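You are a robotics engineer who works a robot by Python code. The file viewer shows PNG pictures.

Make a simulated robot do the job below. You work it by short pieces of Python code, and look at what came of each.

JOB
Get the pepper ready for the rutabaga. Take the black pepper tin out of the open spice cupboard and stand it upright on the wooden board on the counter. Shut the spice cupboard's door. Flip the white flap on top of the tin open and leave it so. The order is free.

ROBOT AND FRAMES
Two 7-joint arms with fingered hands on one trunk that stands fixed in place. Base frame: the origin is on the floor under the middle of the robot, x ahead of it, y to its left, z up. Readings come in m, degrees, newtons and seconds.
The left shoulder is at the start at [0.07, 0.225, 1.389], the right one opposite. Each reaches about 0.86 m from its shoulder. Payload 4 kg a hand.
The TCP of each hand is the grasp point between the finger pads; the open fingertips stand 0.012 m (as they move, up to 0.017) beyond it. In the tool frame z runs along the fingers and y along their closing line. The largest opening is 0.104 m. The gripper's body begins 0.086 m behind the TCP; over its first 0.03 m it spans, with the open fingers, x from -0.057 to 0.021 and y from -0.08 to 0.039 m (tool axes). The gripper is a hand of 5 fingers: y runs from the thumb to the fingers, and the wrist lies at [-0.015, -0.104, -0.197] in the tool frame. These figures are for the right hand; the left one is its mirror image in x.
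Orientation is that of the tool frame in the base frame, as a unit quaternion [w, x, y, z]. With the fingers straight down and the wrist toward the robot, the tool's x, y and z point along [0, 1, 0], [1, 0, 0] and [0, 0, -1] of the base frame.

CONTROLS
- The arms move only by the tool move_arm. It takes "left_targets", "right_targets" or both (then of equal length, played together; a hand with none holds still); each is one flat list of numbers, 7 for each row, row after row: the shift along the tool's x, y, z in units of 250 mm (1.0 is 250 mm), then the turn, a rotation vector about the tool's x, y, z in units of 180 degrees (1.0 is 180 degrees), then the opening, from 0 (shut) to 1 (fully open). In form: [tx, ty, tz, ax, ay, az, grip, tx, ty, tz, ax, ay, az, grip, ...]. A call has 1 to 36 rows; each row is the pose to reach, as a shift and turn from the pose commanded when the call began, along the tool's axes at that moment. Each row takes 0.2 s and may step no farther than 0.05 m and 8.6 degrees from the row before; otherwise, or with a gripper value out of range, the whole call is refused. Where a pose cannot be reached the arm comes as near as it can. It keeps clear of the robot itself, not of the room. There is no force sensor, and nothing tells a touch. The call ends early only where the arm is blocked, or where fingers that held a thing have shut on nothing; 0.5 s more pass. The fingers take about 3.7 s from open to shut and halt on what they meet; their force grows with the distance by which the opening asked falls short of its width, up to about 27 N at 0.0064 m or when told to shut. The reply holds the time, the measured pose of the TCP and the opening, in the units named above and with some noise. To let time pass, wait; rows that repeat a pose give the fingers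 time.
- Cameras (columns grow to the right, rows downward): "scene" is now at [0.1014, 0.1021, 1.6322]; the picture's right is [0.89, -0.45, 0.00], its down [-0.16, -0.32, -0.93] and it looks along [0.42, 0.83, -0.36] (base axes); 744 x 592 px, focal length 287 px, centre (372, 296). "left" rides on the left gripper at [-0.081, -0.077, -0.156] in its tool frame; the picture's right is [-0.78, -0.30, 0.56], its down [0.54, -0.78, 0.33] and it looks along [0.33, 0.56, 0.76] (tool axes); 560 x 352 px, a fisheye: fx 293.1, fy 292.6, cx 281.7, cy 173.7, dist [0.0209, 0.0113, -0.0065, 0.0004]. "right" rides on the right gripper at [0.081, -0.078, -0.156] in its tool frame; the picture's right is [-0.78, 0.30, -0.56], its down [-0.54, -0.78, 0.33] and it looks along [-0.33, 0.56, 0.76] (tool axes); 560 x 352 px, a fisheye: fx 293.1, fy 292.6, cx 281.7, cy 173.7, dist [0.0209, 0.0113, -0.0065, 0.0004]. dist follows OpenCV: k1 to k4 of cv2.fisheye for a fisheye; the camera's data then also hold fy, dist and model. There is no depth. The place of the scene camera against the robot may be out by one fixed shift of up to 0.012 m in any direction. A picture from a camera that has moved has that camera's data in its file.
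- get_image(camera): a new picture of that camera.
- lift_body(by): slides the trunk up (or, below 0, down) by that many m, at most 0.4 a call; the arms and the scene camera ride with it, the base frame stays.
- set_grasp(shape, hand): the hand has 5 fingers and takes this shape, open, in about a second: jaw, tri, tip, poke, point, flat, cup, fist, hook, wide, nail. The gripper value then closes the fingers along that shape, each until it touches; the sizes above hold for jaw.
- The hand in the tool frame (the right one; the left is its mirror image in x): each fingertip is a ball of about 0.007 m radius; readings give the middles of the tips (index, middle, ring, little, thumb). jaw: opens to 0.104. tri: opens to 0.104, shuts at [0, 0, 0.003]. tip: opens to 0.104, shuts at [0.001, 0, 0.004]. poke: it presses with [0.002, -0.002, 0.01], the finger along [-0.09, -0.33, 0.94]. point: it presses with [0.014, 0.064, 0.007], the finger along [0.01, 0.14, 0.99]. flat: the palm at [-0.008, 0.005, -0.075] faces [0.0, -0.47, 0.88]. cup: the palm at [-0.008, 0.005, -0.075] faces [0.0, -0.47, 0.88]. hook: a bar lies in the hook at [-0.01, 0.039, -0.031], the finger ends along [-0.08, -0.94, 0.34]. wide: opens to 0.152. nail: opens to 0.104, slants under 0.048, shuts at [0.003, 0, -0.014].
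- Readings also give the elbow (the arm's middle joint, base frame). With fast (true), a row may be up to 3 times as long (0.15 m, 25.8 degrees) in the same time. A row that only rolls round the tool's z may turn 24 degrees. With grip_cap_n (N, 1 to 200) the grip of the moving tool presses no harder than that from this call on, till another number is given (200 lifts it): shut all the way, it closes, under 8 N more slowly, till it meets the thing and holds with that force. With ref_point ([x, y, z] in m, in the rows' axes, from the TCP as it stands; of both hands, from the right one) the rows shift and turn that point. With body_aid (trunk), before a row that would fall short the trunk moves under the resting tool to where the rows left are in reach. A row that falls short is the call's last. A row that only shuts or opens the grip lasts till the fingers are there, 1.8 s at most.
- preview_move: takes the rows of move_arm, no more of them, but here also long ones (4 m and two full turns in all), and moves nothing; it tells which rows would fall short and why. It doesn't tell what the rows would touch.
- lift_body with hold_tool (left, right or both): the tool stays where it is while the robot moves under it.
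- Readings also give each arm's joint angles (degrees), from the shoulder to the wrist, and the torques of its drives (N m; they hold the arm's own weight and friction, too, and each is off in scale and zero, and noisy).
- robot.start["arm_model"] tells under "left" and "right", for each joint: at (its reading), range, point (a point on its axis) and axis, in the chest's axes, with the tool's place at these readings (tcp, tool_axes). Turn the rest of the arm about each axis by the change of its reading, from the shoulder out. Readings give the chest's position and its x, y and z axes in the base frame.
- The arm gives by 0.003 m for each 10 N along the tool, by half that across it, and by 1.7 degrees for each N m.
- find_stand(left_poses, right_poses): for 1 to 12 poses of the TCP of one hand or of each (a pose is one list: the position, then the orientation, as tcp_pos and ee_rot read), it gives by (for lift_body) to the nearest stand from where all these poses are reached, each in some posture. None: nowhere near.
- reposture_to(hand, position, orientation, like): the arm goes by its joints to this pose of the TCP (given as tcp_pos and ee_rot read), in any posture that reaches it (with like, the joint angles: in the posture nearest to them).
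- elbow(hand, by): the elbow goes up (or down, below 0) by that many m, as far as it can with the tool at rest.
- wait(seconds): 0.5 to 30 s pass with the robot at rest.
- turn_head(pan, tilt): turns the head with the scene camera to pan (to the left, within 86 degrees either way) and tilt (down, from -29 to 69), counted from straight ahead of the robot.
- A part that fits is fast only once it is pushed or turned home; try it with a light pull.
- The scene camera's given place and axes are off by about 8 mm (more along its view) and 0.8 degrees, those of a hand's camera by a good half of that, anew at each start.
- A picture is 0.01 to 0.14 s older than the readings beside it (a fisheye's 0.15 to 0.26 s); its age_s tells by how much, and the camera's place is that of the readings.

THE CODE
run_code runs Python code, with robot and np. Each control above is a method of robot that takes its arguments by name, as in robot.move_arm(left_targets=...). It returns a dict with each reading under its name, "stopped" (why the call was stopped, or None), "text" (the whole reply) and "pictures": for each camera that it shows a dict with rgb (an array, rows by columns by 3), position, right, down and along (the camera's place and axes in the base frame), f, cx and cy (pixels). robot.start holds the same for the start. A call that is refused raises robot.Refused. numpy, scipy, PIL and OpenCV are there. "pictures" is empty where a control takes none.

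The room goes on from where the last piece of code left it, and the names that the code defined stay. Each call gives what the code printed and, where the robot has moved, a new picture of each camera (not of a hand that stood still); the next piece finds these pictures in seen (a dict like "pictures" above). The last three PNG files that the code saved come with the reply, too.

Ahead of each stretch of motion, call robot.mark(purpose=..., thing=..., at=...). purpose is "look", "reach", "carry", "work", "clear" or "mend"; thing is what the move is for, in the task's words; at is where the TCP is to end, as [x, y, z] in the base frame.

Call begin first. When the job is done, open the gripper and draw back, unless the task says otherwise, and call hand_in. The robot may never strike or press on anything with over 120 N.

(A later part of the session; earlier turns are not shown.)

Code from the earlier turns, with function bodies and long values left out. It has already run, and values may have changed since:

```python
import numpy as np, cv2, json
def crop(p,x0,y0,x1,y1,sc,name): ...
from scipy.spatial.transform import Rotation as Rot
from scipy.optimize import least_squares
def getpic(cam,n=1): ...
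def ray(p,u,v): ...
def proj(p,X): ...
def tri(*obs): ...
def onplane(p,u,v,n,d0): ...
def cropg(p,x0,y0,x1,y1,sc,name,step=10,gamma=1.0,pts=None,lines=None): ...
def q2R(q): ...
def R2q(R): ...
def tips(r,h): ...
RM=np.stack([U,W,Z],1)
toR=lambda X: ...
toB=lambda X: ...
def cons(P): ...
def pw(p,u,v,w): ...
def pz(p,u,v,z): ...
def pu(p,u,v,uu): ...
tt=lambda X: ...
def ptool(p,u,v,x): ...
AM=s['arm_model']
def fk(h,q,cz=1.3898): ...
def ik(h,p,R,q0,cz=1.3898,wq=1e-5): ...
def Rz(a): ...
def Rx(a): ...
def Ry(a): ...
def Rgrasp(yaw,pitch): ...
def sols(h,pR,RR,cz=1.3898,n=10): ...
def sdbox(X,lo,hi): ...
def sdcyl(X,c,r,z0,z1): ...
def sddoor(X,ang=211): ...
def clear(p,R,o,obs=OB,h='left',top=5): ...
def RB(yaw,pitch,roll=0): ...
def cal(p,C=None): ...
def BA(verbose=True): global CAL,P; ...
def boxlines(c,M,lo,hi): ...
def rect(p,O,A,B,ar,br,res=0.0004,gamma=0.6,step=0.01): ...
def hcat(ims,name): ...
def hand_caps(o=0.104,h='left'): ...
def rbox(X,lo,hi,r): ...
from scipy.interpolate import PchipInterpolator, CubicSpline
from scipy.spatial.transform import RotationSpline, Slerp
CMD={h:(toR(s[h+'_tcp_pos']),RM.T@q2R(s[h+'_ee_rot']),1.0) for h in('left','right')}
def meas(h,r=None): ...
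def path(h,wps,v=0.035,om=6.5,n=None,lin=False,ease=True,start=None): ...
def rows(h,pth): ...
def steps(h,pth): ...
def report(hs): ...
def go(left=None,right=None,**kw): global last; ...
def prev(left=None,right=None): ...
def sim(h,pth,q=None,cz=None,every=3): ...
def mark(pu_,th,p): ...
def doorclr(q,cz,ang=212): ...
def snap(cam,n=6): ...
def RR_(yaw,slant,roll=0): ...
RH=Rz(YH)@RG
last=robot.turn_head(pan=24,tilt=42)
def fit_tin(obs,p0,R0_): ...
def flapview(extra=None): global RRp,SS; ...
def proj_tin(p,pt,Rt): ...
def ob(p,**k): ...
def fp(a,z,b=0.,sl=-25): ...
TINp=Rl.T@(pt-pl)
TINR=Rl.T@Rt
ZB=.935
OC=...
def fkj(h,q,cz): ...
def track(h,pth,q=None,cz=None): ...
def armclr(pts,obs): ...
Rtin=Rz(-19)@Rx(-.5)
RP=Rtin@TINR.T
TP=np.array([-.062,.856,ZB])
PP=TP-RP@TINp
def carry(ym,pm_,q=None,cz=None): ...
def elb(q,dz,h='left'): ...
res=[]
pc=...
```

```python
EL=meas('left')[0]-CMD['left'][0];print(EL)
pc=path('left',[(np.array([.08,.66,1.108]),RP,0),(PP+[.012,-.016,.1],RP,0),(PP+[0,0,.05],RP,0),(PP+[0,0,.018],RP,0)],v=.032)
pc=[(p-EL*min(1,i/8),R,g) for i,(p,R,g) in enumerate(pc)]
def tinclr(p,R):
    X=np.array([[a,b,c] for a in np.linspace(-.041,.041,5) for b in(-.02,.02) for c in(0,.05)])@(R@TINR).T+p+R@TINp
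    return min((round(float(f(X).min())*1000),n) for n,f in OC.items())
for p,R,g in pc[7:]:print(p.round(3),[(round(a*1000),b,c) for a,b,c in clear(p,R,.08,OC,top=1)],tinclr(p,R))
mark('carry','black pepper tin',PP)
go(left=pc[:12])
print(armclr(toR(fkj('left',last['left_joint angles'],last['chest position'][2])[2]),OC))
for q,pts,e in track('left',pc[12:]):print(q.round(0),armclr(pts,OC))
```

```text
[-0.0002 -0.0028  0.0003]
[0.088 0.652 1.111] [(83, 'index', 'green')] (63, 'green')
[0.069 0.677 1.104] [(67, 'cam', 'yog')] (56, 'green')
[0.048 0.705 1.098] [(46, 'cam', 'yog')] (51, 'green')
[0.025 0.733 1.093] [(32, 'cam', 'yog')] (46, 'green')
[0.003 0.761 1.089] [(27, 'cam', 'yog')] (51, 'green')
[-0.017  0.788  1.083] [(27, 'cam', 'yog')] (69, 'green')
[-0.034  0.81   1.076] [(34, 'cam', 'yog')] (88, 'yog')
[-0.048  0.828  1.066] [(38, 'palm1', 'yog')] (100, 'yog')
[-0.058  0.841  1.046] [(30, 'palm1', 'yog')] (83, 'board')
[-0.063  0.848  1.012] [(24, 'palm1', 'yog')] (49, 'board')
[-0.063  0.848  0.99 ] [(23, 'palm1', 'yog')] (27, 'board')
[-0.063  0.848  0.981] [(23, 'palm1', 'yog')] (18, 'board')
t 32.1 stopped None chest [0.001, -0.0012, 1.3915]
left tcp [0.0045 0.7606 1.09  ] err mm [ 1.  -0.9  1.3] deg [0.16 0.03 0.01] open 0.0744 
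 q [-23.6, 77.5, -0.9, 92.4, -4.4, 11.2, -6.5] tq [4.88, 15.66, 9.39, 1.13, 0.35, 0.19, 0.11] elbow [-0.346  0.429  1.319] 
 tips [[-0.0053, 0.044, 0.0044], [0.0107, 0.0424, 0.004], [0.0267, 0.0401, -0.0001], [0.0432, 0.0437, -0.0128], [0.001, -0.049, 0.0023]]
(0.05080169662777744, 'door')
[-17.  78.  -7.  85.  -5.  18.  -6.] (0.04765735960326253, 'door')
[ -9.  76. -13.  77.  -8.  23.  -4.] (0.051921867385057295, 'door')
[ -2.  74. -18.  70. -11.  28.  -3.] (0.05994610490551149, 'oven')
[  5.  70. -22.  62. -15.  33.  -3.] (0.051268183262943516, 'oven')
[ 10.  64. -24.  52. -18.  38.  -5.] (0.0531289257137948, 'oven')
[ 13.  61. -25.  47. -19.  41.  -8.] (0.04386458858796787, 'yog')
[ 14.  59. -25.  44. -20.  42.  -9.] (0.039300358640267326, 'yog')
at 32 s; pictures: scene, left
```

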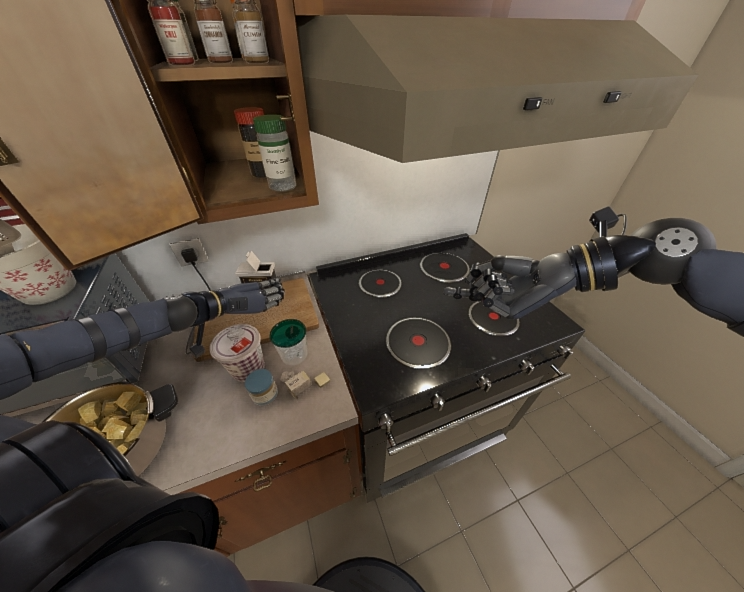

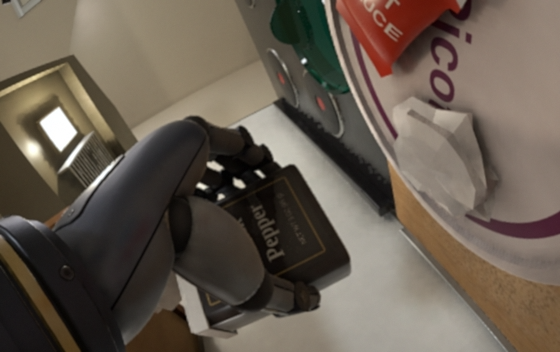

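```python
L11=snap('left');S11=snap('scene')
print('paper',toR(tri((cal(L11),440,155),(cal(S11),236,333))[0]))
OC['paper']=lambda X:sdcyl(X,[-.08,.67],.04,1.,1.06)
print(min(clear(p,R,.08,{'paper':OC['paper']},top=1)[0] for p,R,g in pc[12:]))
go(left=pc[12:]);r12=last
L12=snap('left',8);S12=snap('scene',8)
bl=boxlines(np.zeros(3),RM,[-.222,.736,ZB-.018],[.136,.986,ZB])
pl,Rl=meas('left');tl_=boxlines(toB(pl+Rl@TINp),RM@Rl@TINR,[-.041,-.019,0],[.041,.019,.09])
cropg(cal(L12),160,0,560,352,3,'a.png',step=20,gamma=.6,lines=bl+tl_)
cropg(cal(S12),130,250,340,420,5,'b.png',step=20,gamma=.7)
```

```text
paper [-0.0799  0.69    1.0331]
(0.02945107479592794, 'palm1', 'paper')
t 34.3 stopped None chest [0.0013, -0.0008, 1.3915]
left tcp [-0.0615  0.8467  0.9807] err mm [ 1.6 -1.4  0.2] deg [ 0.27  0.03 -0.1 ] open 0.0745 
 q [13.3, 59.1, -24.8, 45.2, -19.4, 41.2, -9.3] tq [6.5, 18.77, 6.38, 1.86, 1.05, 0.23, 0.18] elbow [-0.267  0.445  1.225] 
 tips [[-0.0053, 0.044, 0.0044], [0.0107, 0.0424, 0.004], [0.0267, 0.0401, -0.0001], [0.0428, 0.0431, -0.0127], [-0.0001, -0.0482, 0.0027]]
at 34 s; pictures: scene, left, a.png, b.png
```

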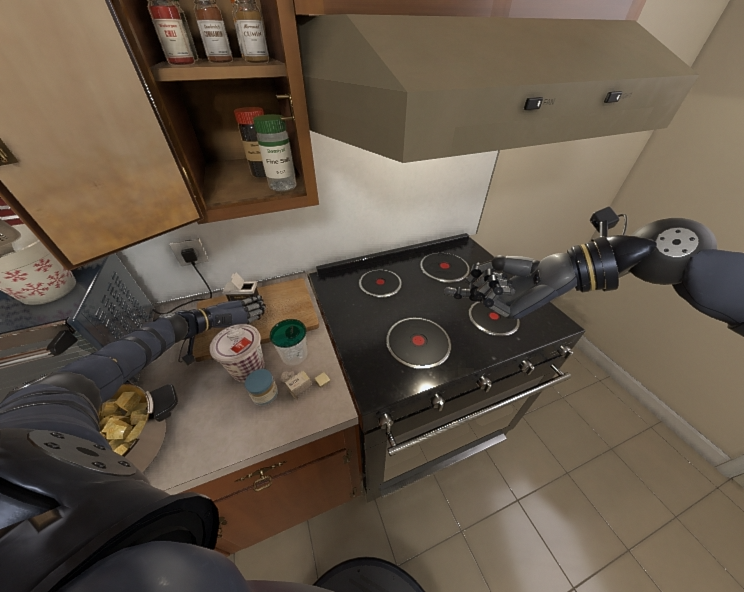

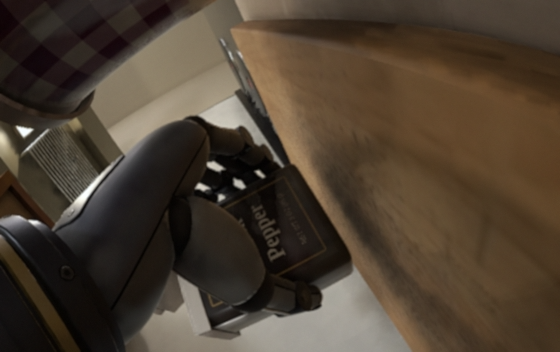

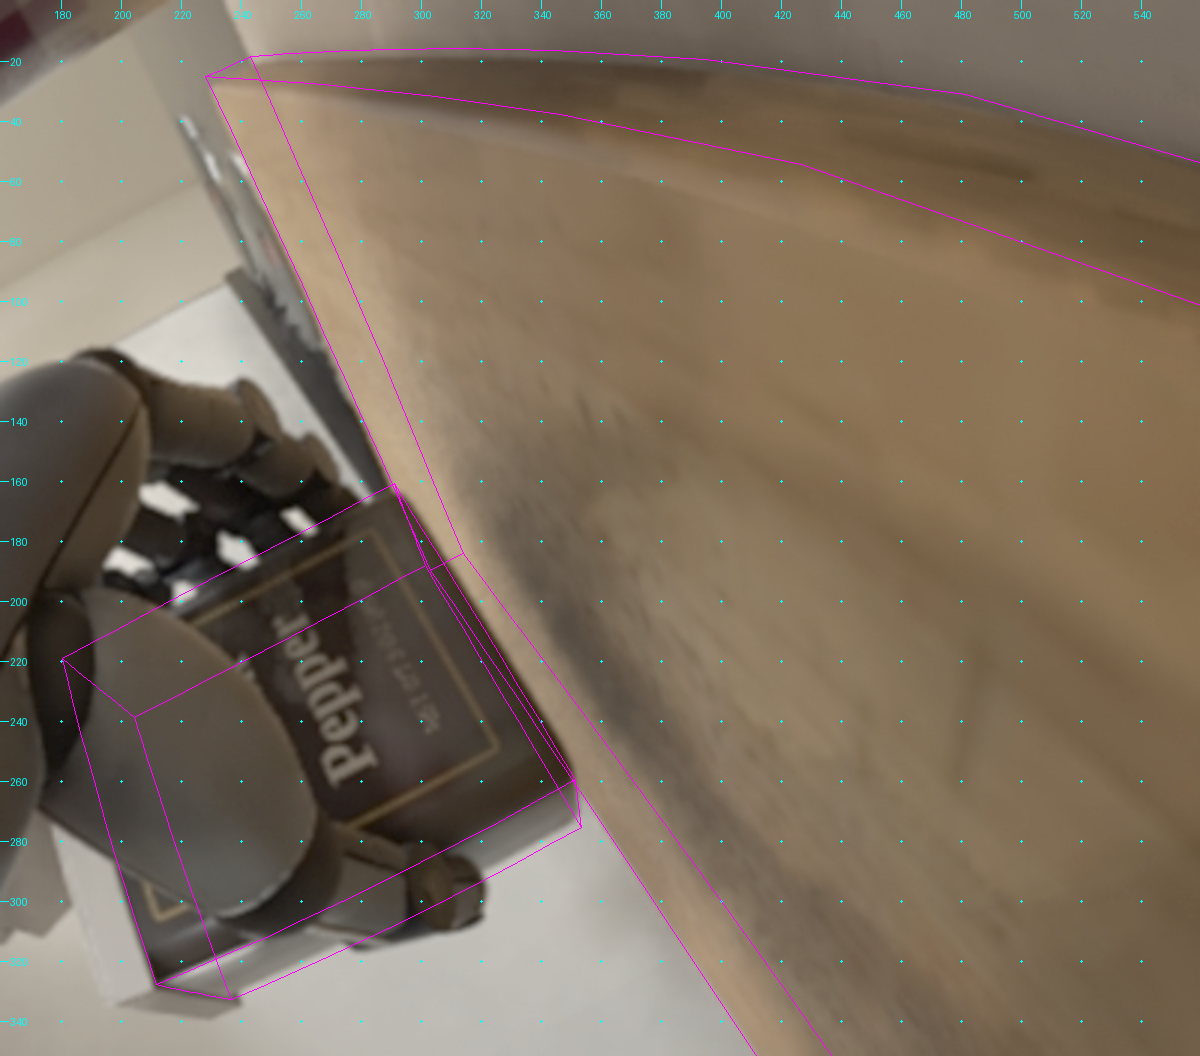

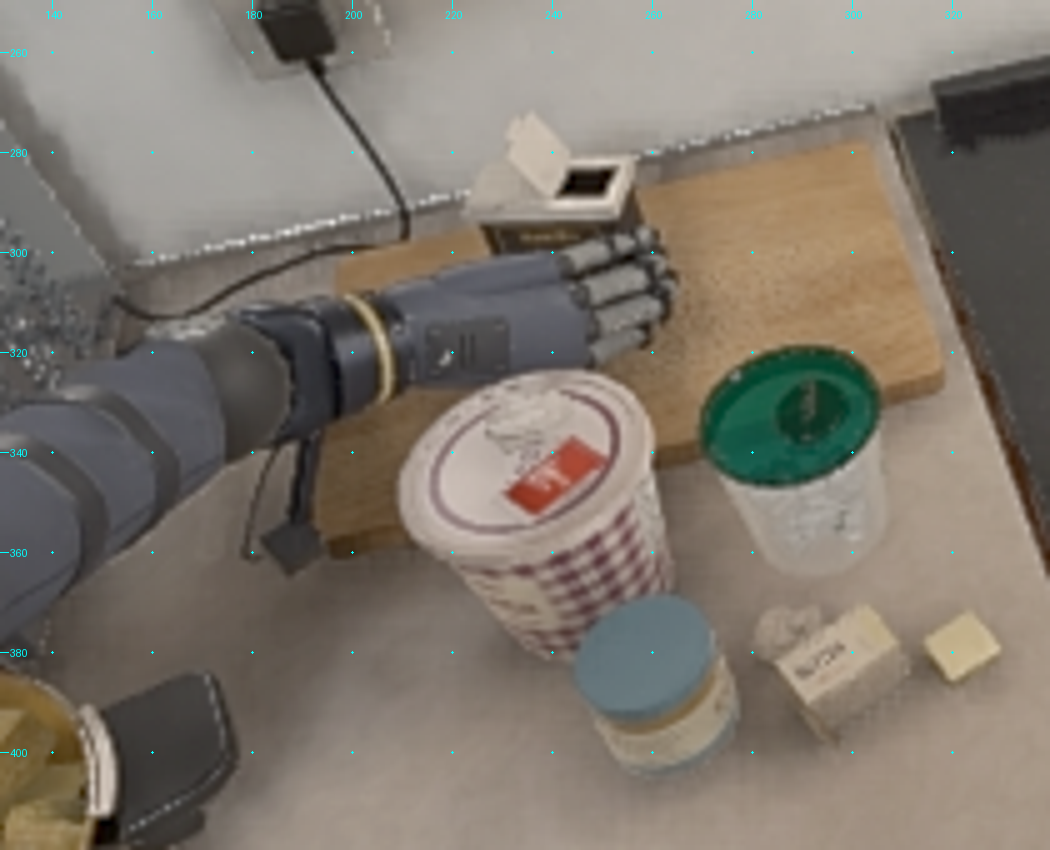

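```python
p0=CMD['left'][0]
pd=[(p0+[0,0,-d],RP,0) for d in(.006,.012,.016,.0182,.019)]
go(left=pd)
L13=snap('left',8);S13=snap('scene',8)
pl,Rl=meas('left');pb_=pl+Rl@TINp;print('tin bottom',pb_)
pb_[2]=ZB;tl_=boxlines(toB(pb_),RM@Rz(-19),[-.041,-.019,0],[.041,.019,.0])
cropg(cal(L13),200,100,420,352,4,'a.png',step=20,gamma=.55,lines=tl_)
cropg(cal(S13),130,250,340,420,5,'b.png',step=20,gamma=.7)
```

```text
t 35.9 stopped None chest [0.0007, -0.0011, 1.3915]
left tcp [-0.0634  0.8464  0.9636] err mm [-0.3 -1.7  2.1] deg [-0.23 -0.29  0.11] open 0.075 
 q [16.3, 56.2, -25.7, 39.3, -20.5, 44.3, -10.8] tq [5.62, 15.53, 3.86, 1.02, 0.27, 0.18, 0.19] elbow [-0.25   0.446  1.216] 
 tips [[-0.0056, 0.0442, 0.0043], [0.0107, 0.0424, 0.004], [0.0285, 0.04, 0.0003], [0.0424, 0.0437, -0.0136], [0.0012, -0.0493, 0.0035]]
tin bottom [-0.0619  0.8571  0.9357]
at 36 s; pictures: scene, left, a.png, b.png
```

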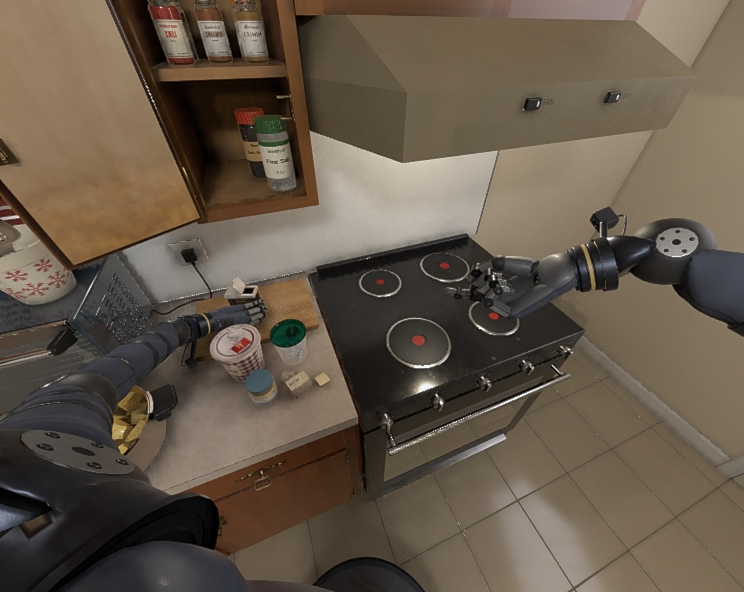

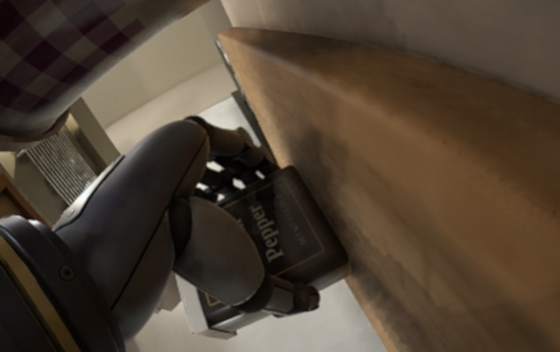

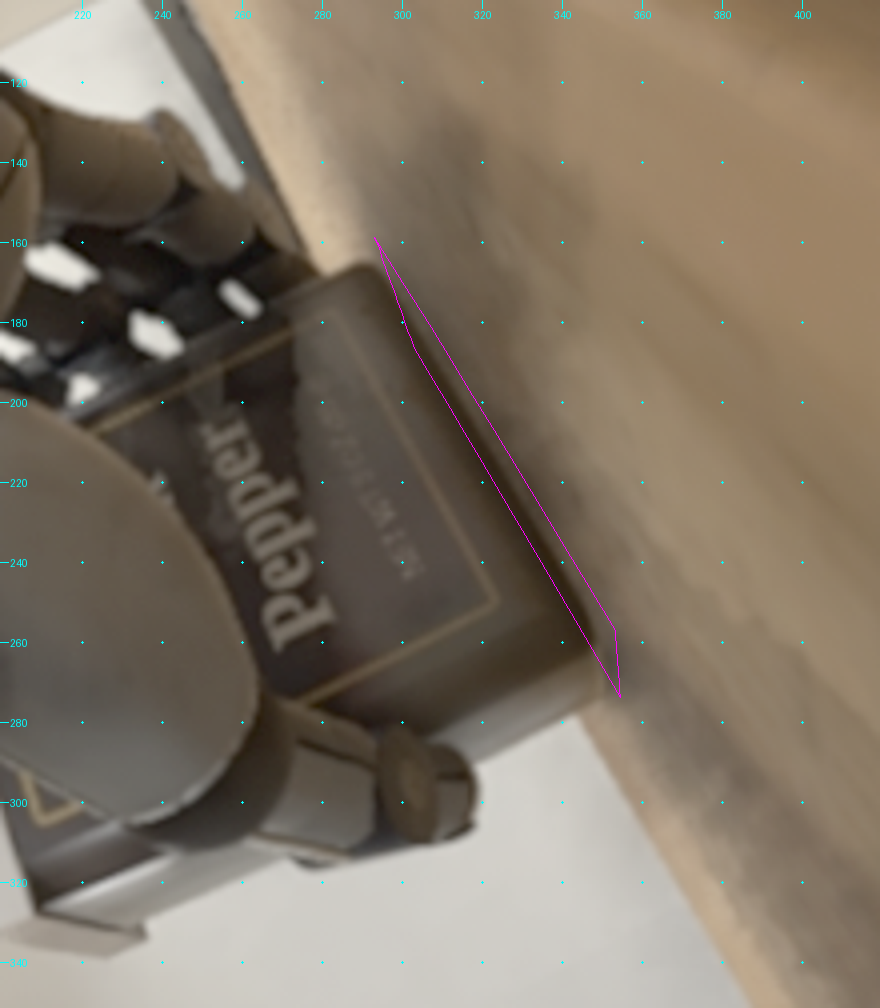

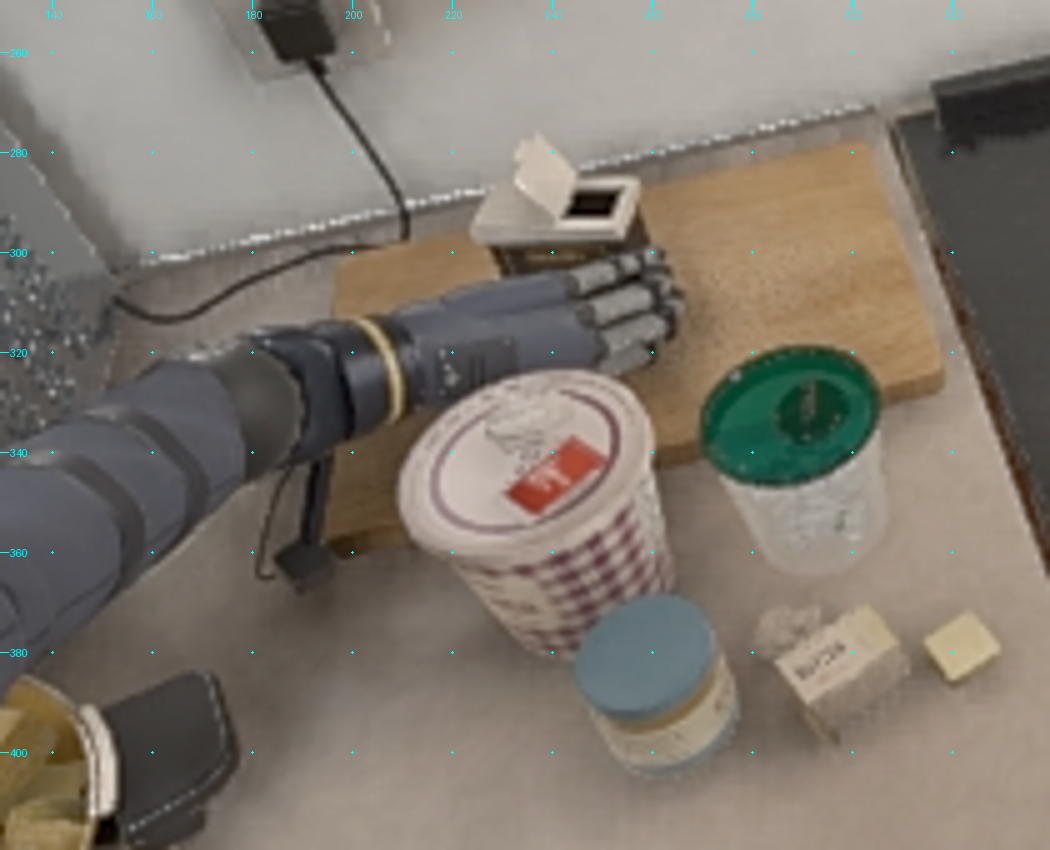

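```python
TINB=np.array([-.062,.857,.936]);RTB=Rz(-19)
OC['tin']=lambda X:sdbox((X-TINB)@RTB,[-.041,-.019,0],[.041,.019,.09])
OC['lid']=lambda X:sdbox((X-TINB)@RTB,[-.0435,-.0215,.089],[.0435,.0215,.104])
OC['flap']=lambda X:sdbox((X-TINB)@RTB,[-.012,-.0215,.1],[.008,.0215,.146])
OC['hood']=lambda X:np.minimum(sdbox(X,[.27,.51,1.455],[.9,1.05,1.7]),sdbox((X-[.271,.512,0])@Rz(20),[0,0,1.455],[.2,.3,1.7]))
OC['utens']=lambda X:sdcyl(X,[-.46,.82],.15,1.17,1.42)
HG=np.array([-.055,.727,0])
def sddoor(X,ang=212):
    Y=(X-HG)@Rz(ang);return np.minimum.reduce([sdbox(Y,[0,-.003,1.335],[.212,.016,2.2]),sdbox(Y,[.16,-.04,1.42],[.19,.04,1.56])])
def Rdoor(head,pitch=15,roll=10): return Rz(head-90)@RB(0,pitch,roll)
TH=np.array([0,-.0586,.0021]);ZT=1.372
def dpose(ang,head,r=.178,off=-.012):
    R=Rdoor(head);return (HG+Rz(ang)@[r,off,ZT]-R@TH,R,1.)
p0=CMD['left'][0];bk=Rz(-22)@[0,-1,0];lf=Rz(-22)@[-1,0,0]
wd=[(p0+bk*a+lf*b+[0,0,c],RP,1.) for a,b,c in((.004,.001,.005),(.013,.001,.016),(.023,.002,.034),(.032,.004,.058),(.042,.009,.086))]
PREH=dpose(212,42,r=.255,off=-.03)
pw_=wd+path('left',[(np.array([-.135,.74,1.125]),Rz(-3)@RP,1),(np.array([-.225,.585,1.20]),Rdoor(52,18,9),1),(PREH[0]+[-.005,0,-.07],PREH[1],1),PREH],start=wd[-1],ease=False,v=.032)
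pw_=pw_[:-1]+[((pw_[-1][0]*.7+pw_[-2][0]*.3),PREH[1],1.),pw_[-1]]
print(steps('left',pw_))
tr_=track('left',pw_)
for (p,R,g),t in zip(pw_,tr_):print(p.round(3),[(round(a*1000),b,c) for a,b,c in clear(p+[0,-.0015,0],R,.104,OC,top=2)],t[0].round(0),'%.3f %s'%armclr(t[1],OC))
sw=[dpose(212,42,r=r_,off=o_) for r_,o_ in((.23,-.03),(.2,-.03),(.18,-.028))]
angs=np.linspace(216,360,19);hd=lambda a:float(PchipInterpolator([212,250,295,330,360],[42,38,38,55,74])(a))
sw+=[dpose(a,hd(a)) for a in angs]
tr2=track('left',sw,tr_[-1][0])
for a,(p,R,g),t in zip([212]*3+list(angs),sw,tr2):
    O=dict(OC);O['door']=lambda X:sddoor(X,a)
    print(round(a),p.round(3),[(round(x*1000),b,c) for x,b,c in clear(p,R,.104,O,top=3)],t[0].round(0),'%.3f %s'%armclr(t[1],O),'%.3f'%t[2],t[1][3].round(2))
```

```text
(21, np.float64(0.0368), np.float64(3.57))
[-0.066  0.845  0.967] [(4, 'thumb', 'tin'), (8, 'index', 'tin')] [ 15.  57. -25.  41. -20.  43. -11.] 0.035 yog
[-0.069  0.836  0.978] [(8, 'thumb', 'tin'), (11, 'palm1', 'yog')] [  9.  60. -23.  48. -18.  40. -10.] 0.039 yog
[-0.074  0.828  0.996] [(3, 'palm1', 'yog'), (10, 'index', 'yog')] [  3.  64. -20.  55. -15.  37.  -9.] 0.048 oven
[-0.079  0.82   1.02 ] [(-3, 'palm1', 'yog'), (2, 'index', 'yog')] [ -5.  68. -15.  63. -11.  34.  -9.] 0.042 oven
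[-0.087  0.813  1.048] [(5, 'palm1', 'paper'), (7, 'index', 'paper')] [-15.  73.  -8.  69.  -5.  32. -10.] 0.035 oven
[-0.1    0.794  1.072] [(15, 'index', 'paper'), (18, 'palm1', 'paper')] [-38.  77.  11.  76.   2.  32. -14.] 0.028 oven
[-0.113  0.775  1.094] [(28, 'index', 'paper'), (36, 'wrist', 'oven')] [-59.  75.  33.  82.  -2.  32. -10.] 0.025 oven
[-0.126  0.754  1.114] [(33, 'wrist', 'oven'), (37, 'index', 'paper')] [-66.  70.  45.  87. -11.  33.  -3.] 0.030 oven
[-0.14   0.732  1.13 ] [(38, 'wrist', 'oven'), (49, 'index', 'paper')] [-66.  64.  52.  91. -21.  36.   5.] 0.039 oven
[-0.155  0.704  1.143] [(52, 'wrist', 'oven'), (62, 'index', 'paper')] [-66.  57.  56.  95. -29.  41.   9.] 0.046 oven
[-0.171  0.672  1.154] [(69, 'wrist', 'oven'), (73, 'index', 'paper')] [-66.  50.  60.  99. -35.  47.  12.] 0.064 oven
[-0.187  0.641  1.164] [(84, 'palm2', 'door'), (89, 'wrist', 'oven')] [-66.  44.  64. 102. -39.  54.  13.] 0.089 oven
[-0.202  0.613  1.175] [(91, 'palm2', 'door'), (93, 'thumb', 'oven')] [-66.  39.  68. 104. -40.  60.  13.] 0.108 utens
[-0.216  0.593  1.188] [(86, 'thumb', 'oven'), (98, 'palm2', 'door')] [-66.  36.  71. 104. -41.  67.  13.] 0.119 utens
[-0.228  0.583  1.205] [(85, 'thumb', 'oven'), (98, 'palm2', 'door')] [-66.  35.  75. 103. -40.  73.  13.] 0.119 utens
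[-0.241  0.578  1.233] [(90, 'little', 'door'), (92, 'thumb', 'oven')] [-66.  36.  80. 100. -39.  80.  14.] 0.113 utens
[-0.252  0.574  1.266] [(73, 'thumb', 'door'), (80, 'little', 'door')] [-66.  38.  85.  97. -37.  87.  16.] 0.106 utens
[-0.255  0.573  1.299] [(55, 'thumb', 'door'), (70, 'ring', 'door')] [-66.  41.  90.  95. -35.  91.  18.] 0.099 utens
[-0.254  0.573  1.33 ] [(48, 'thumb', 'door'), (65, 'middle', 'door')] [-66.  43.  95.  95. -35.  93.  23.] 0.099 utens
[-0.251  0.573  1.353] [(45, 'thumb', 'door'), (65, 'middle', 'door')] [-66.  44.  99.  95. -35.  93.  27.] 0.100 utens
[-0.25   0.573  1.362] [(44, 'thumb', 'door'), (66, 'index', 'door')] [-66.  45. 100.  95. -35.  94.  29.] 0.101 utens
212 [-0.229  0.586  1.362] [(26, 'thumb', 'door'), (56, 'little', 'door'), (58, 'index', 'door')] [-66.  47.  98.  97. -35.  90.  30.] 0.090 utens 0.000 [-0.43  0.25  1.31]
212 [-0.203  0.602  1.362] [(9, 'thumb', 'door'), (43, 'little', 'door'), (52, 'palm2', 'door')] [-65.  49.  96.  98. -36.  86.  31.] 0.078 utens 0.000 [-0.42  0.27  1.31]
212 [-0.185  0.611  1.362] [(-5, 'thumb', 'door'), (36, 'little', 'door'), (38, 'palm2', 'door')] [-65.  51.  95.  99. -37.  83.  31.] 0.074 utens 0.000 [-0.42  0.28  1.31]
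216 [-0.169  0.587  1.362] [(-13, 'thumb', 'door'), (47, 'palm2', 'door'), (50, 'little', 'door')] [-65.  48.  95. 106. -36.  81.  34.] 0.098 utens 0.000 [-0.42  0.26  1.31]
224 [-0.156  0.567  1.362] [(-10, 'thumb', 'door'), (48, 'palm2', 'door'), (53, 'little', 'door')] [-65.  46.  96. 110. -36.  80.  35.] 0.107 door 0.000 [-0.43  0.25  1.3 ]
232 [-0.139  0.548  1.362] [(-5, 'thumb', 'door'), (50, 'palm2', 'door'), (58, 'palm1', 'door')] [-65.  44.  96. 115. -36.  78.  36.] 0.110 door 0.000 [-0.43  0.24  1.3 ]
240 [-0.12   0.532  1.362] [(0, 'thumb', 'door'), (53, 'palm2', 'door'), (57, 'index', 'door')] [-65.  43.  95. 120. -36.  75.  38.] 0.113 door 0.000 [-0.43  0.23  1.3 ]
248 [-0.099  0.52   1.362] [(2, 'thumb', 'door'), (56, 'palm2', 'door'), (57, 'index', 'door')] [-65.  43.  95. 124. -36.  72.  40.] 0.110 door 0.000 [-0.43  0.23  1.3 ]
256 [-0.076  0.51   1.362] [(2, 'thumb', 'door'), (57, 'index', 'door'), (58, 'palm2', 'door')] [-65.  44.  95. 129. -37.  68.  43.] 0.108 door 0.000 [-0.43  0.24  1.3 ]
264 [-0.052  0.504  1.362] [(2, 'thumb', 'door'), (58, 'index', 'door'), (60, 'palm2', 'door')] [-66.  45.  94. 132. -39.  63.  45.] 0.107 door 0.001 [-0.43  0.24  1.3 ]
272 [-0.027  0.502  1.362] [(2, 'thumb', 'door'), (60, 'index', 'door'), (63, 'palm2', 'door')] [-66.  48.  93. 135. -41.  58.  48.] 0.107 door 0.008 [-0.43  0.26  1.31]
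280 [-0.002  0.503  1.362] [(2, 'thumb', 'door'), (62, 'index', 'door'), (66, 'palm2', 'door')] [-66.  52.  91. 137. -45.  53.  52.] 0.107 door 0.011 [-0.42  0.28  1.32]
288 [0.023 0.507 1.362] [(2, 'thumb', 'door'), (63, 'palm2', 'door'), (66, 'index', 'door')] [-66.  57.  89. 137. -48.  49.  56.] 0.108 door 0.013 [-0.42  0.3   1.32]
296 [0.046 0.515 1.362] [(1, 'thumb', 'door'), (62, 'palm2', 'door'), (68, 'index', 'door')] [-66.  62.  87. 137. -52.  44.  59.] 0.109 door 0.013 [-0.41  0.33  1.33]
304 [0.07  0.527 1.362] [(1, 'thumb', 'door'), (61, 'palm2', 'door'), (69, 'index', 'door')] [-66.  67.  85. 136. -59.  39.  66.] 0.109 door 0.020 [-0.4   0.36  1.35]
312 [0.094 0.544 1.362] [(1, 'thumb', 'door'), (60, 'palm2', 'door'), (70, 'index', 'door')] [-66.  73.  83. 136. -72.  34.  79.] 0.109 door 0.029 [-0.39  0.38  1.36]
320 [0.116 0.564 1.362] [(1, 'thumb', 'door'), (60, 'palm2', 'door'), (71, 'index', 'door')] [-66.  79.  81. 135. -88.  31.  97.] 0.108 door 0.023 [-0.37  0.41  1.37]
328 [0.135 0.587 1.362] [(1, 'thumb', 'door'), (60, 'palm2', 'door'), (73, 'index', 'door')] [ -66.   85.   79.  133. -105.   31.  114.] 0.106 door 0.008 [-0.35  0.44  1.38]
336 [0.151 0.612 1.362] [(1, 'thumb', 'door'), (60, 'palm2', 'door'), (66, 'little', 'hood')] [ -66.   90.   77.  130. -116.   32.  126.] 0.105 door 0.004 [-0.33  0.46  1.4 ]
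344 [0.164 0.639 1.362] [(1, 'thumb', 'door'), (53, 'little', 'hood'), (60, 'thumb', 'cup')] [ -66.   95.   76.  126. -126.   34.  137.] 0.105 door 0.007 [-0.31  0.47  1.41]
352 [0.173 0.667 1.362] [(1, 'thumb', 'door'), (36, 'thumb', 'cup'), (43, 'little', 'hood')] [ -66.  100.   75.  122. -133.   36.  145.] 0.105 door 0.011 [-0.29  0.49  1.42]
360 [0.178 0.697 1.362] [(1, 'thumb', 'door'), (12, 'thumb', 'cup'), (34, 'little', 'hood')] [ -66.  104.   73.  117. -138.   39.  151.] 0.104 door 0.014 [-0.27  0.5   1.43]
at 36 s; pictures: none, as the robot has not moved
```

```python
def track(h,pth,q=None,cz=None):
    q=np.array(q if q is not None else last[h+'_joint angles'],float);cz=cz or last['chest position'][2];out=[]
    rg=np.array(AM[h]['range'],float)
    for p,R,g in pth:
        for it in range(5):
            pp,RR,pts,J=fkj(h,q,cz);E=RM@R@RR.T
            e=np.concatenate([toB(p)-pp,.5*np.array([E[2,1]-E[1,2],E[0,2]-E[2,0],E[1,0]-E[0,1]])])*(.5 if it==0 else 1)
            dq=np.degrees(J.T@np.linalg.solve(J@J.T+1e-5*np.eye(6),e))
            bad=((q+dq<rg[:,0]+2)&(dq<0))|((q+dq>rg[:,1]-2)&(dq>0))
            if bad.any(): J=J*(~bad);dq=np.degrees(J.T@np.linalg.solve(J@J.T+1e-5*np.eye(6),e))
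            q=q+dq
        out.append((q.copy(),toR(pts),np.linalg.norm(e)))
    return out
wd=[(p0+bk*a+lf*b+[0,0,c],RP,1.) for a,b,c in((.002,.002,.006),(.005,.003,.02),(.007,.003,.04),(.008,.003,.064),(.014,.004,.09),(.03,.006,.114))]
PREH=dpose(212,48,r=.255,off=-.035)
pw_=wd+path('left',[(np.array([-.105,.755,1.125]),Rz(2)@RP,1),(np.array([-.215,.595,1.20]),Rdoor(58,18,9),1),(PREH[0]+[-.005,0,-.07],PREH[1],1),PREH],start=wd[-1],ease=False,v=.032)
pw_=pw_[:-1]+[((pw_[-1][0]*.7+pw_[-2][0]*.3),PREH[1],1.),pw_[-1]]
print(steps('left',pw_))
tr_=track('left',pw_)
for (p,R,g),t in zip(pw_,tr_):print(p.round(3),[(round(a*1000),b,c) for a,b,c in clear(p+[0,-.0015,0],R,.104,OC,top=3)],t[0].round(0),'%.3f %s'%armclr(t[1],OC))
prev(left=pw_+sw[2::2])
```

```text
(22, np.float64(0.0356), np.float64(3.38))
[-0.066  0.847  0.968] [(4, 'thumb', 'tin'), (6, 'index', 'tin'), (10, 'little', 'lid')] [ 15.  57. -25.  40. -20.  44. -10.] 0.036 yog
[-0.068  0.845  0.982] [(6, 'thumb', 'tin'), (6, 'index', 'tin'), (8, 'little', 'lid')] [ 12.  60. -24.  46. -19.  42.  -9.] 0.042 yog
[-0.068  0.843  1.002] [(7, 'thumb', 'tin'), (7, 'index', 'tin'), (8, 'thumb', 'lid')] [  9.  63. -23.  51. -17.  39.  -7.] 0.051 oven
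[-0.069  0.842  1.026] [(4, 'thumb', 'lid'), (8, 'index', 'tin'), (8, 'index', 'lid')] [  6.  67. -22.  57. -16.  36.  -5.] 0.047 oven
[-0.072  0.837  1.052] [(6, 'index', 'lid'), (12, 'middle', 'lid'), (13, 'index', 'tin')] [ -0.  72. -18.  63. -12.  34.  -4.] 0.042 oven
[-0.08   0.823  1.076] [(25, 'index', 'lid'), (30, 'palm1', 'paper'), (31, 'index', 'paper')] [-15.  77.  -9.  70.  -4.  31.  -7.] 0.041 oven
[-0.087  0.798  1.095] [(38, 'index', 'paper'), (40, 'palm1', 'paper'), (53, 'index', 'yog')] [-47.  80.  20.  80.   6.  27. -13.] 0.047 oven
[-0.096  0.774  1.112] [(46, 'index', 'paper'), (58, 'palm1', 'paper'), (62, 'index', 'yog')] [-59.  73.  38.  88. -10.  24.  -0.] 0.052 oven
[-0.107  0.75   1.128] [(52, 'index', 'paper'), (64, 'wrist', 'door'), (67, 'wrist', 'oven')] [-59.  65.  44.  94. -32.  26.  17.] 0.054 door
[-0.121  0.723  1.14 ] [(58, 'index', 'paper'), (61, 'wrist', 'door'), (70, 'wrist', 'oven')] [-62.  59.  51.  99. -38.  30.  20.] 0.052 door
[-0.137  0.694  1.15 ] [(68, 'index', 'paper'), (69, 'wrist', 'door'), (81, 'wrist', 'oven')] [-64.  53.  56. 103. -43.  35.  22.] 0.062 door
[-0.155  0.665  1.159] [(76, 'palm2', 'door'), (77, 'index', 'paper'), (78, 'wrist', 'door')] [-63.  46.  60. 106. -46.  42.  23.] 0.080 door
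[-0.174  0.638  1.168] [(79, 'palm2', 'door'), (90, 'wrist', 'door'), (92, 'index', 'paper')] [-63.  40.  64. 108. -48.  49.  22.] 0.102 door
[-0.192  0.615  1.179] [(86, 'palm2', 'door'), (98, 'little', 'door'), (101, 'thumb', 'oven')] [-63.  36.  68. 109. -48.  56.  21.] 0.124 door
[-0.208  0.6    1.192] [(90, 'palm2', 'door'), (91, 'thumb', 'oven'), (95, 'little', 'door')] [-63.  33.  72. 109. -47.  62.  21.] 0.134 utens
[-0.222  0.592  1.21 ] [(87, 'thumb', 'oven'), (88, 'palm2', 'door'), (90, 'little', 'door')] [-64.  33.  76. 107. -45.  68.  19.] 0.131 utens
[-0.238  0.586  1.237] [(79, 'little', 'door'), (86, 'palm2', 'door'), (92, 'thumb', 'door')] [-64.  34.  81. 104. -43.  75.  20.] 0.125 utens
[-0.25   0.582  1.269] [(69, 'little', 'door'), (73, 'thumb', 'door'), (73, 'ring', 'door')] [-64.  36.  86. 101. -41.  82.  21.] 0.118 utens
[-0.253  0.581  1.3  ] [(57, 'thumb', 'door'), (59, 'ring', 'door'), (63, 'middle', 'door')] [-64.  39.  91.  99. -39.  86.  23.] 0.111 utens
[-0.252  0.581  1.331] [(51, 'thumb', 'door'), (54, 'middle', 'door'), (57, 'ring', 'door')] [-64.  41.  96.  99. -39.  87.  28.] 0.111 utens
[-0.249  0.581  1.353] [(48, 'thumb', 'door'), (55, 'index', 'door'), (55, 'middle', 'door')] [-64.  42.  99.  99. -39.  88.  32.] 0.112 utens
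[-0.248  0.581  1.362] [(47, 'thumb', 'door'), (55, 'index', 'door'), (55, 'middle', 'door')] [-64.  43. 100.  99. -39.  88.  33.] 0.114 utens
every row is in reach
left fingertips at the last pose, as now bent (base frame): [[0.612, 0.311, 1.35], [0.616, 0.312, 1.365], [0.617, 0.311, 1.383], [0.612, 0.301, 1.4], [0.576, 0.394, 1.372]]
at 36 s; pictures: scene
```

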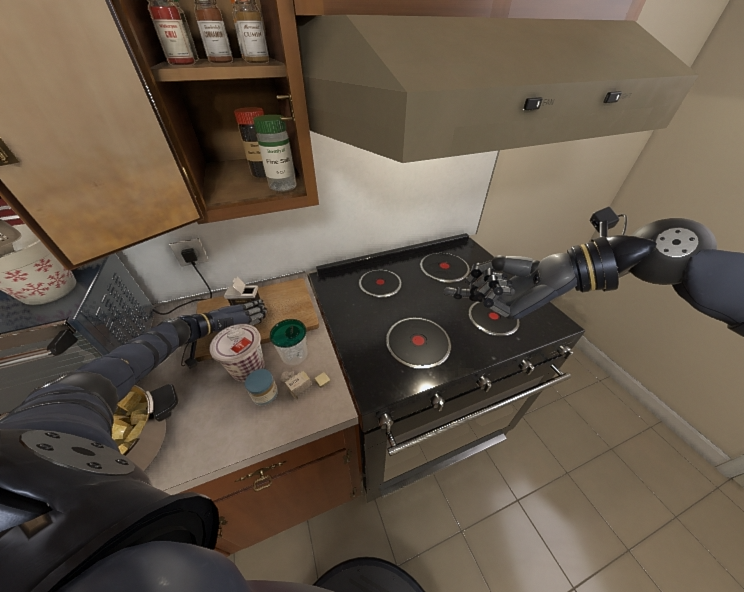

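```python
mark('clear','black pepper tin',wd[-1][0])
go(left=[(p0,RP,1.)])
L14=snap('left',6);S14=snap('scene',6)
print('tips in tin frame',((toR(tips(last,'left'))-TINB)@RTB).round(4))
cropg(cal(L14),170,120,380,352,4.4,'a.png',step=10,gamma=.55)
cropg(cal(S14),130,250,340,420,5,'b.png',step=20,gamma=.7)
```

```text
t 37.5 stopped None chest [0.0011, -0.0009, 1.3915]
left tcp [-0.0617  0.8449  0.9609] err mm [ 1.4 -3.2 -0.6] deg [-0.21  0.05 -0.1 ] open 0.098 
 q [16.3, 56.1, -25.8, 39.2, -20.6, 44.1, -10.9] tq [6.72, 17.96, 5.67, 1.6, 1.05, 0.29, 0.16] elbow [-0.25   0.449  1.215] 
 tips [[-0.0062, 0.0588, 0.0029], [0.011, 0.0592, 0.0035], [0.0282, 0.0606, 0.0002], [0.0429, 0.0548, -0.0179], [-0.0004, -0.0602, 0.0005]]
tips in tin frame [[ 0.0616 -0.0148  0.0107]
 [ 0.0645 -0.0079  0.0262]
 [ 0.0683 -0.0048  0.0431]
 [ 0.0643 -0.0158  0.0641]
 [-0.0554 -0.0071  0.0319]]
at 38 s; pictures: scene, left, a.png, b.png
```

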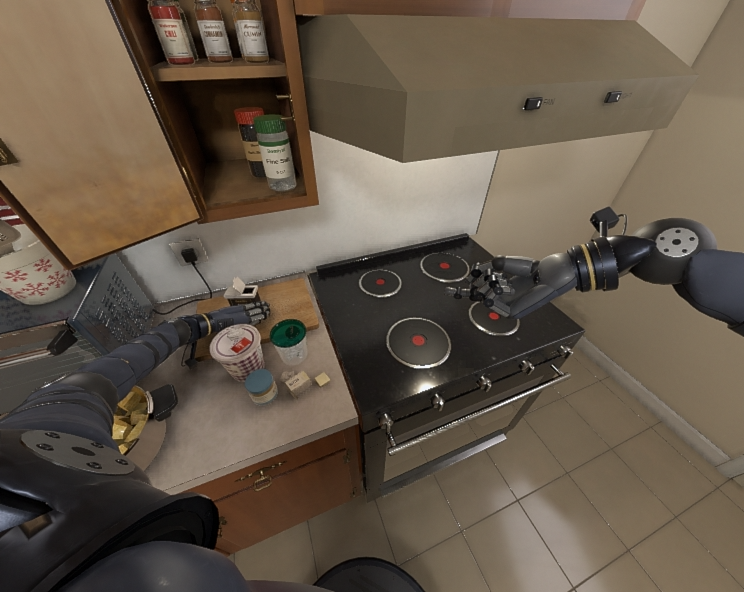

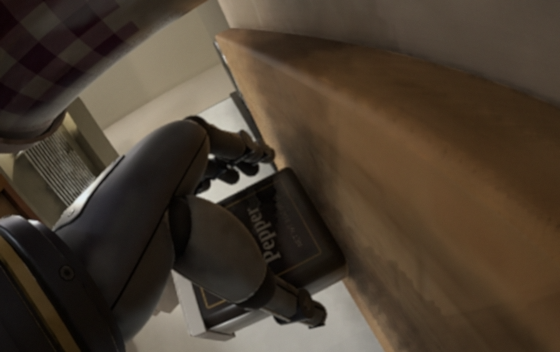

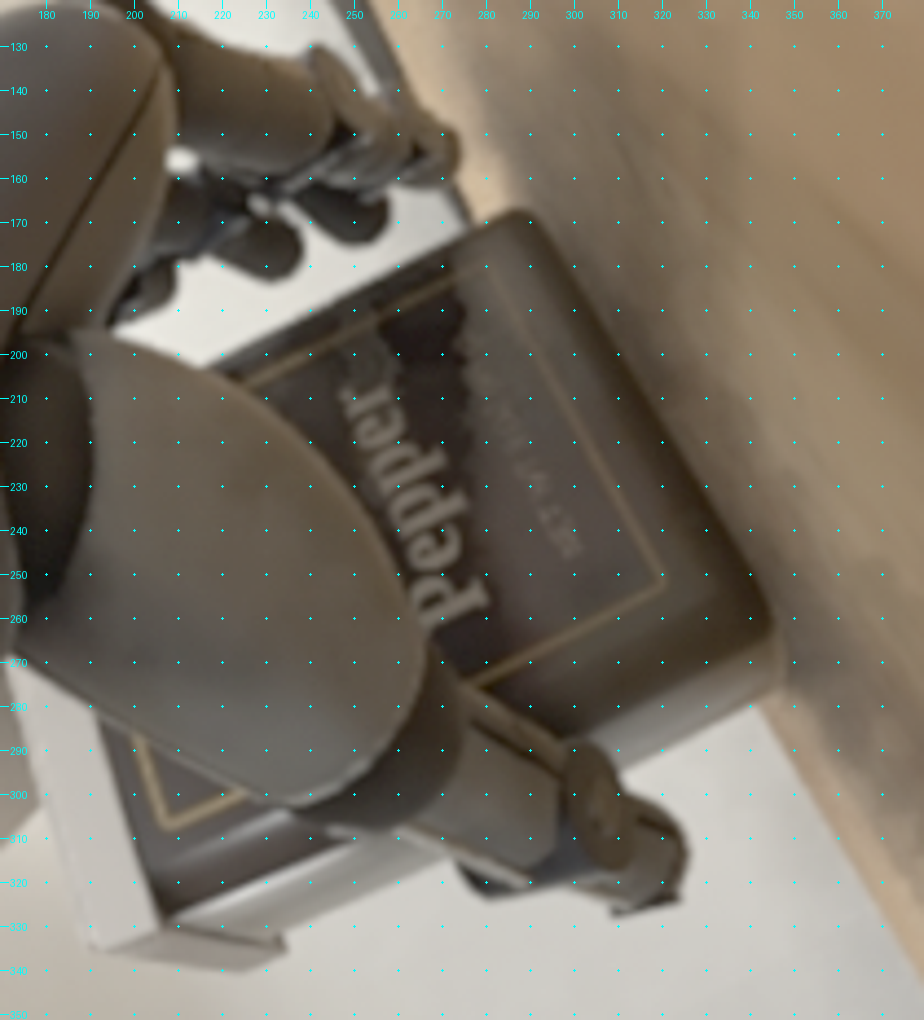

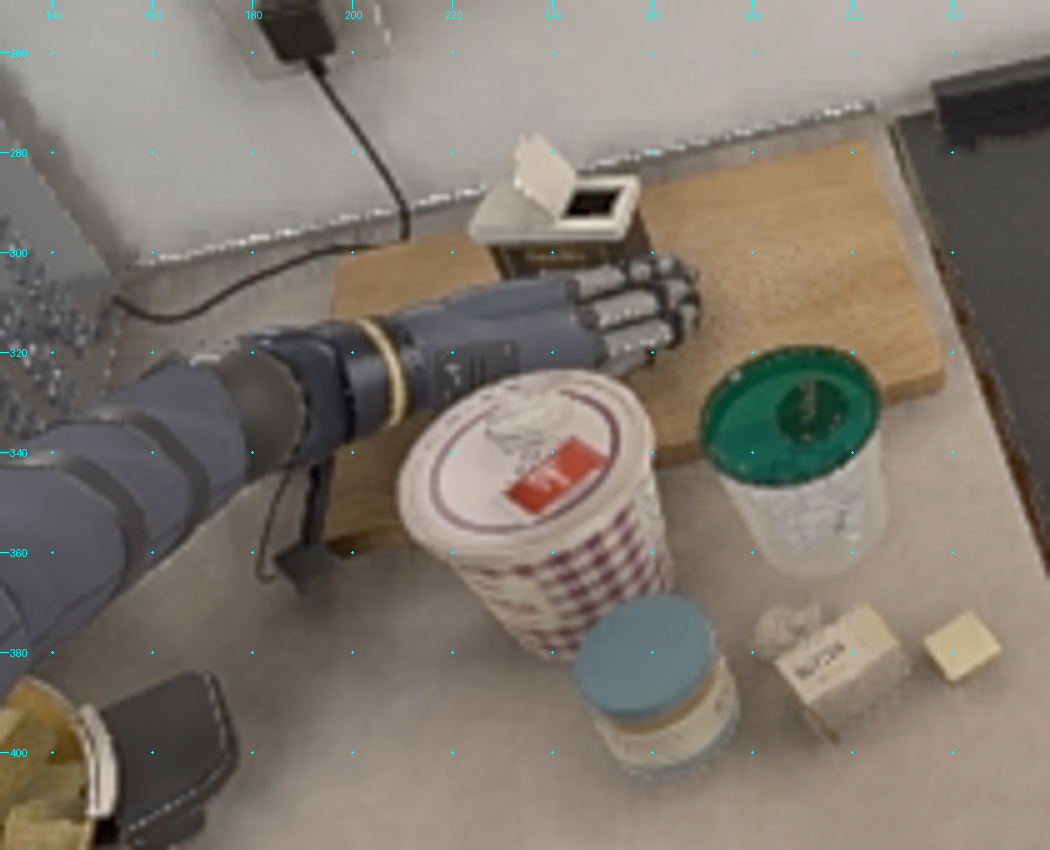

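```python
wd2=[(p+lf*.0012,R,g) for p,R,g in wd]
go(left=wd2)
pw2=path('left',[(np.array([-.105,.755,1.12]),Rz(2)@RP,1),(np.array([-.215,.595,1.20]),Rdoor(58,18,9),1),(PREH[0]+[-.005,0,-.07],PREH[1],1),PREH],v=.03)
print(steps('left',pw2))
if not last['stopped']:
    mark('reach',"spice cupboard's door",PREH[0])
    go(left=pw2)
    mark('look',"spice cupboard's door",PREH[0])
    last=robot.turn_head(pan=55,tilt=28)
    L15=snap('left',6);S15=snap('scene',6)
    dl=boxlines(toB(HG),RM@Rz(212),[0,-.003,1.335],[.212,.016,1.7])
    cropg(cal(L15),0,0,560,352,2,'a.png',step=20,gamma=.6,lines=dl)
    cropg(cal(S15),180,150,480,470,3.3,'b.png',step=20,gamma=.7,lines=dl)
```

```text
t 39.3 stopped None chest [0.002, 0.0005, 1.3923]
left tcp [-0.0803  0.8226  1.0752] err mm [ 0.7 -0.3 -0.3] deg [-0.21  0.05 -0.1 ] open 0.098 
 q [-14.7, 77.4, -8.6, 70.3, -3.9, 31.4, -6.9] tq [5.26, 18.75, 7.92, 0.21, 0.71, 0.32, 0.15] elbow [-0.337  0.439  1.315] 
 tips [[-0.0062, 0.0588, 0.0029], [0.011, 0.0592, 0.0035], [0.0282, 0.0606, 0.0002], [0.0428, 0.0575, -0.0194], [-0.0004, -0.0602, 0.0005]]
(18, np.float64(0.0332), np.float64(3.16))
t 43.5 stopped None chest [0.0008, 0.0001, 1.3903]
left tcp [-0.2493  0.5809  1.3624] err mm [-1.1 -0.5  0. ] deg [-0.44 -0.23 -0.14] open 0.098 
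 q [-50.0, 45.1, 100.3, 98.7, -46.6, 95.9, 41.8] tq [-2.91, 11.67, 6.27, 1.32, 1.24, -0.5, 0.16] elbow [-0.407  0.266  1.251] 
 tips [[-0.0062, 0.0588, 0.0029], [0.011, 0.0592, 0.0035], [0.0282, 0.0606, 0.0002], [0.0428, 0.0575, -0.0194], [-0.0004, -0.0602, 0.0005]]
at 45 s; pictures: scene, left, a.png, b.png
```

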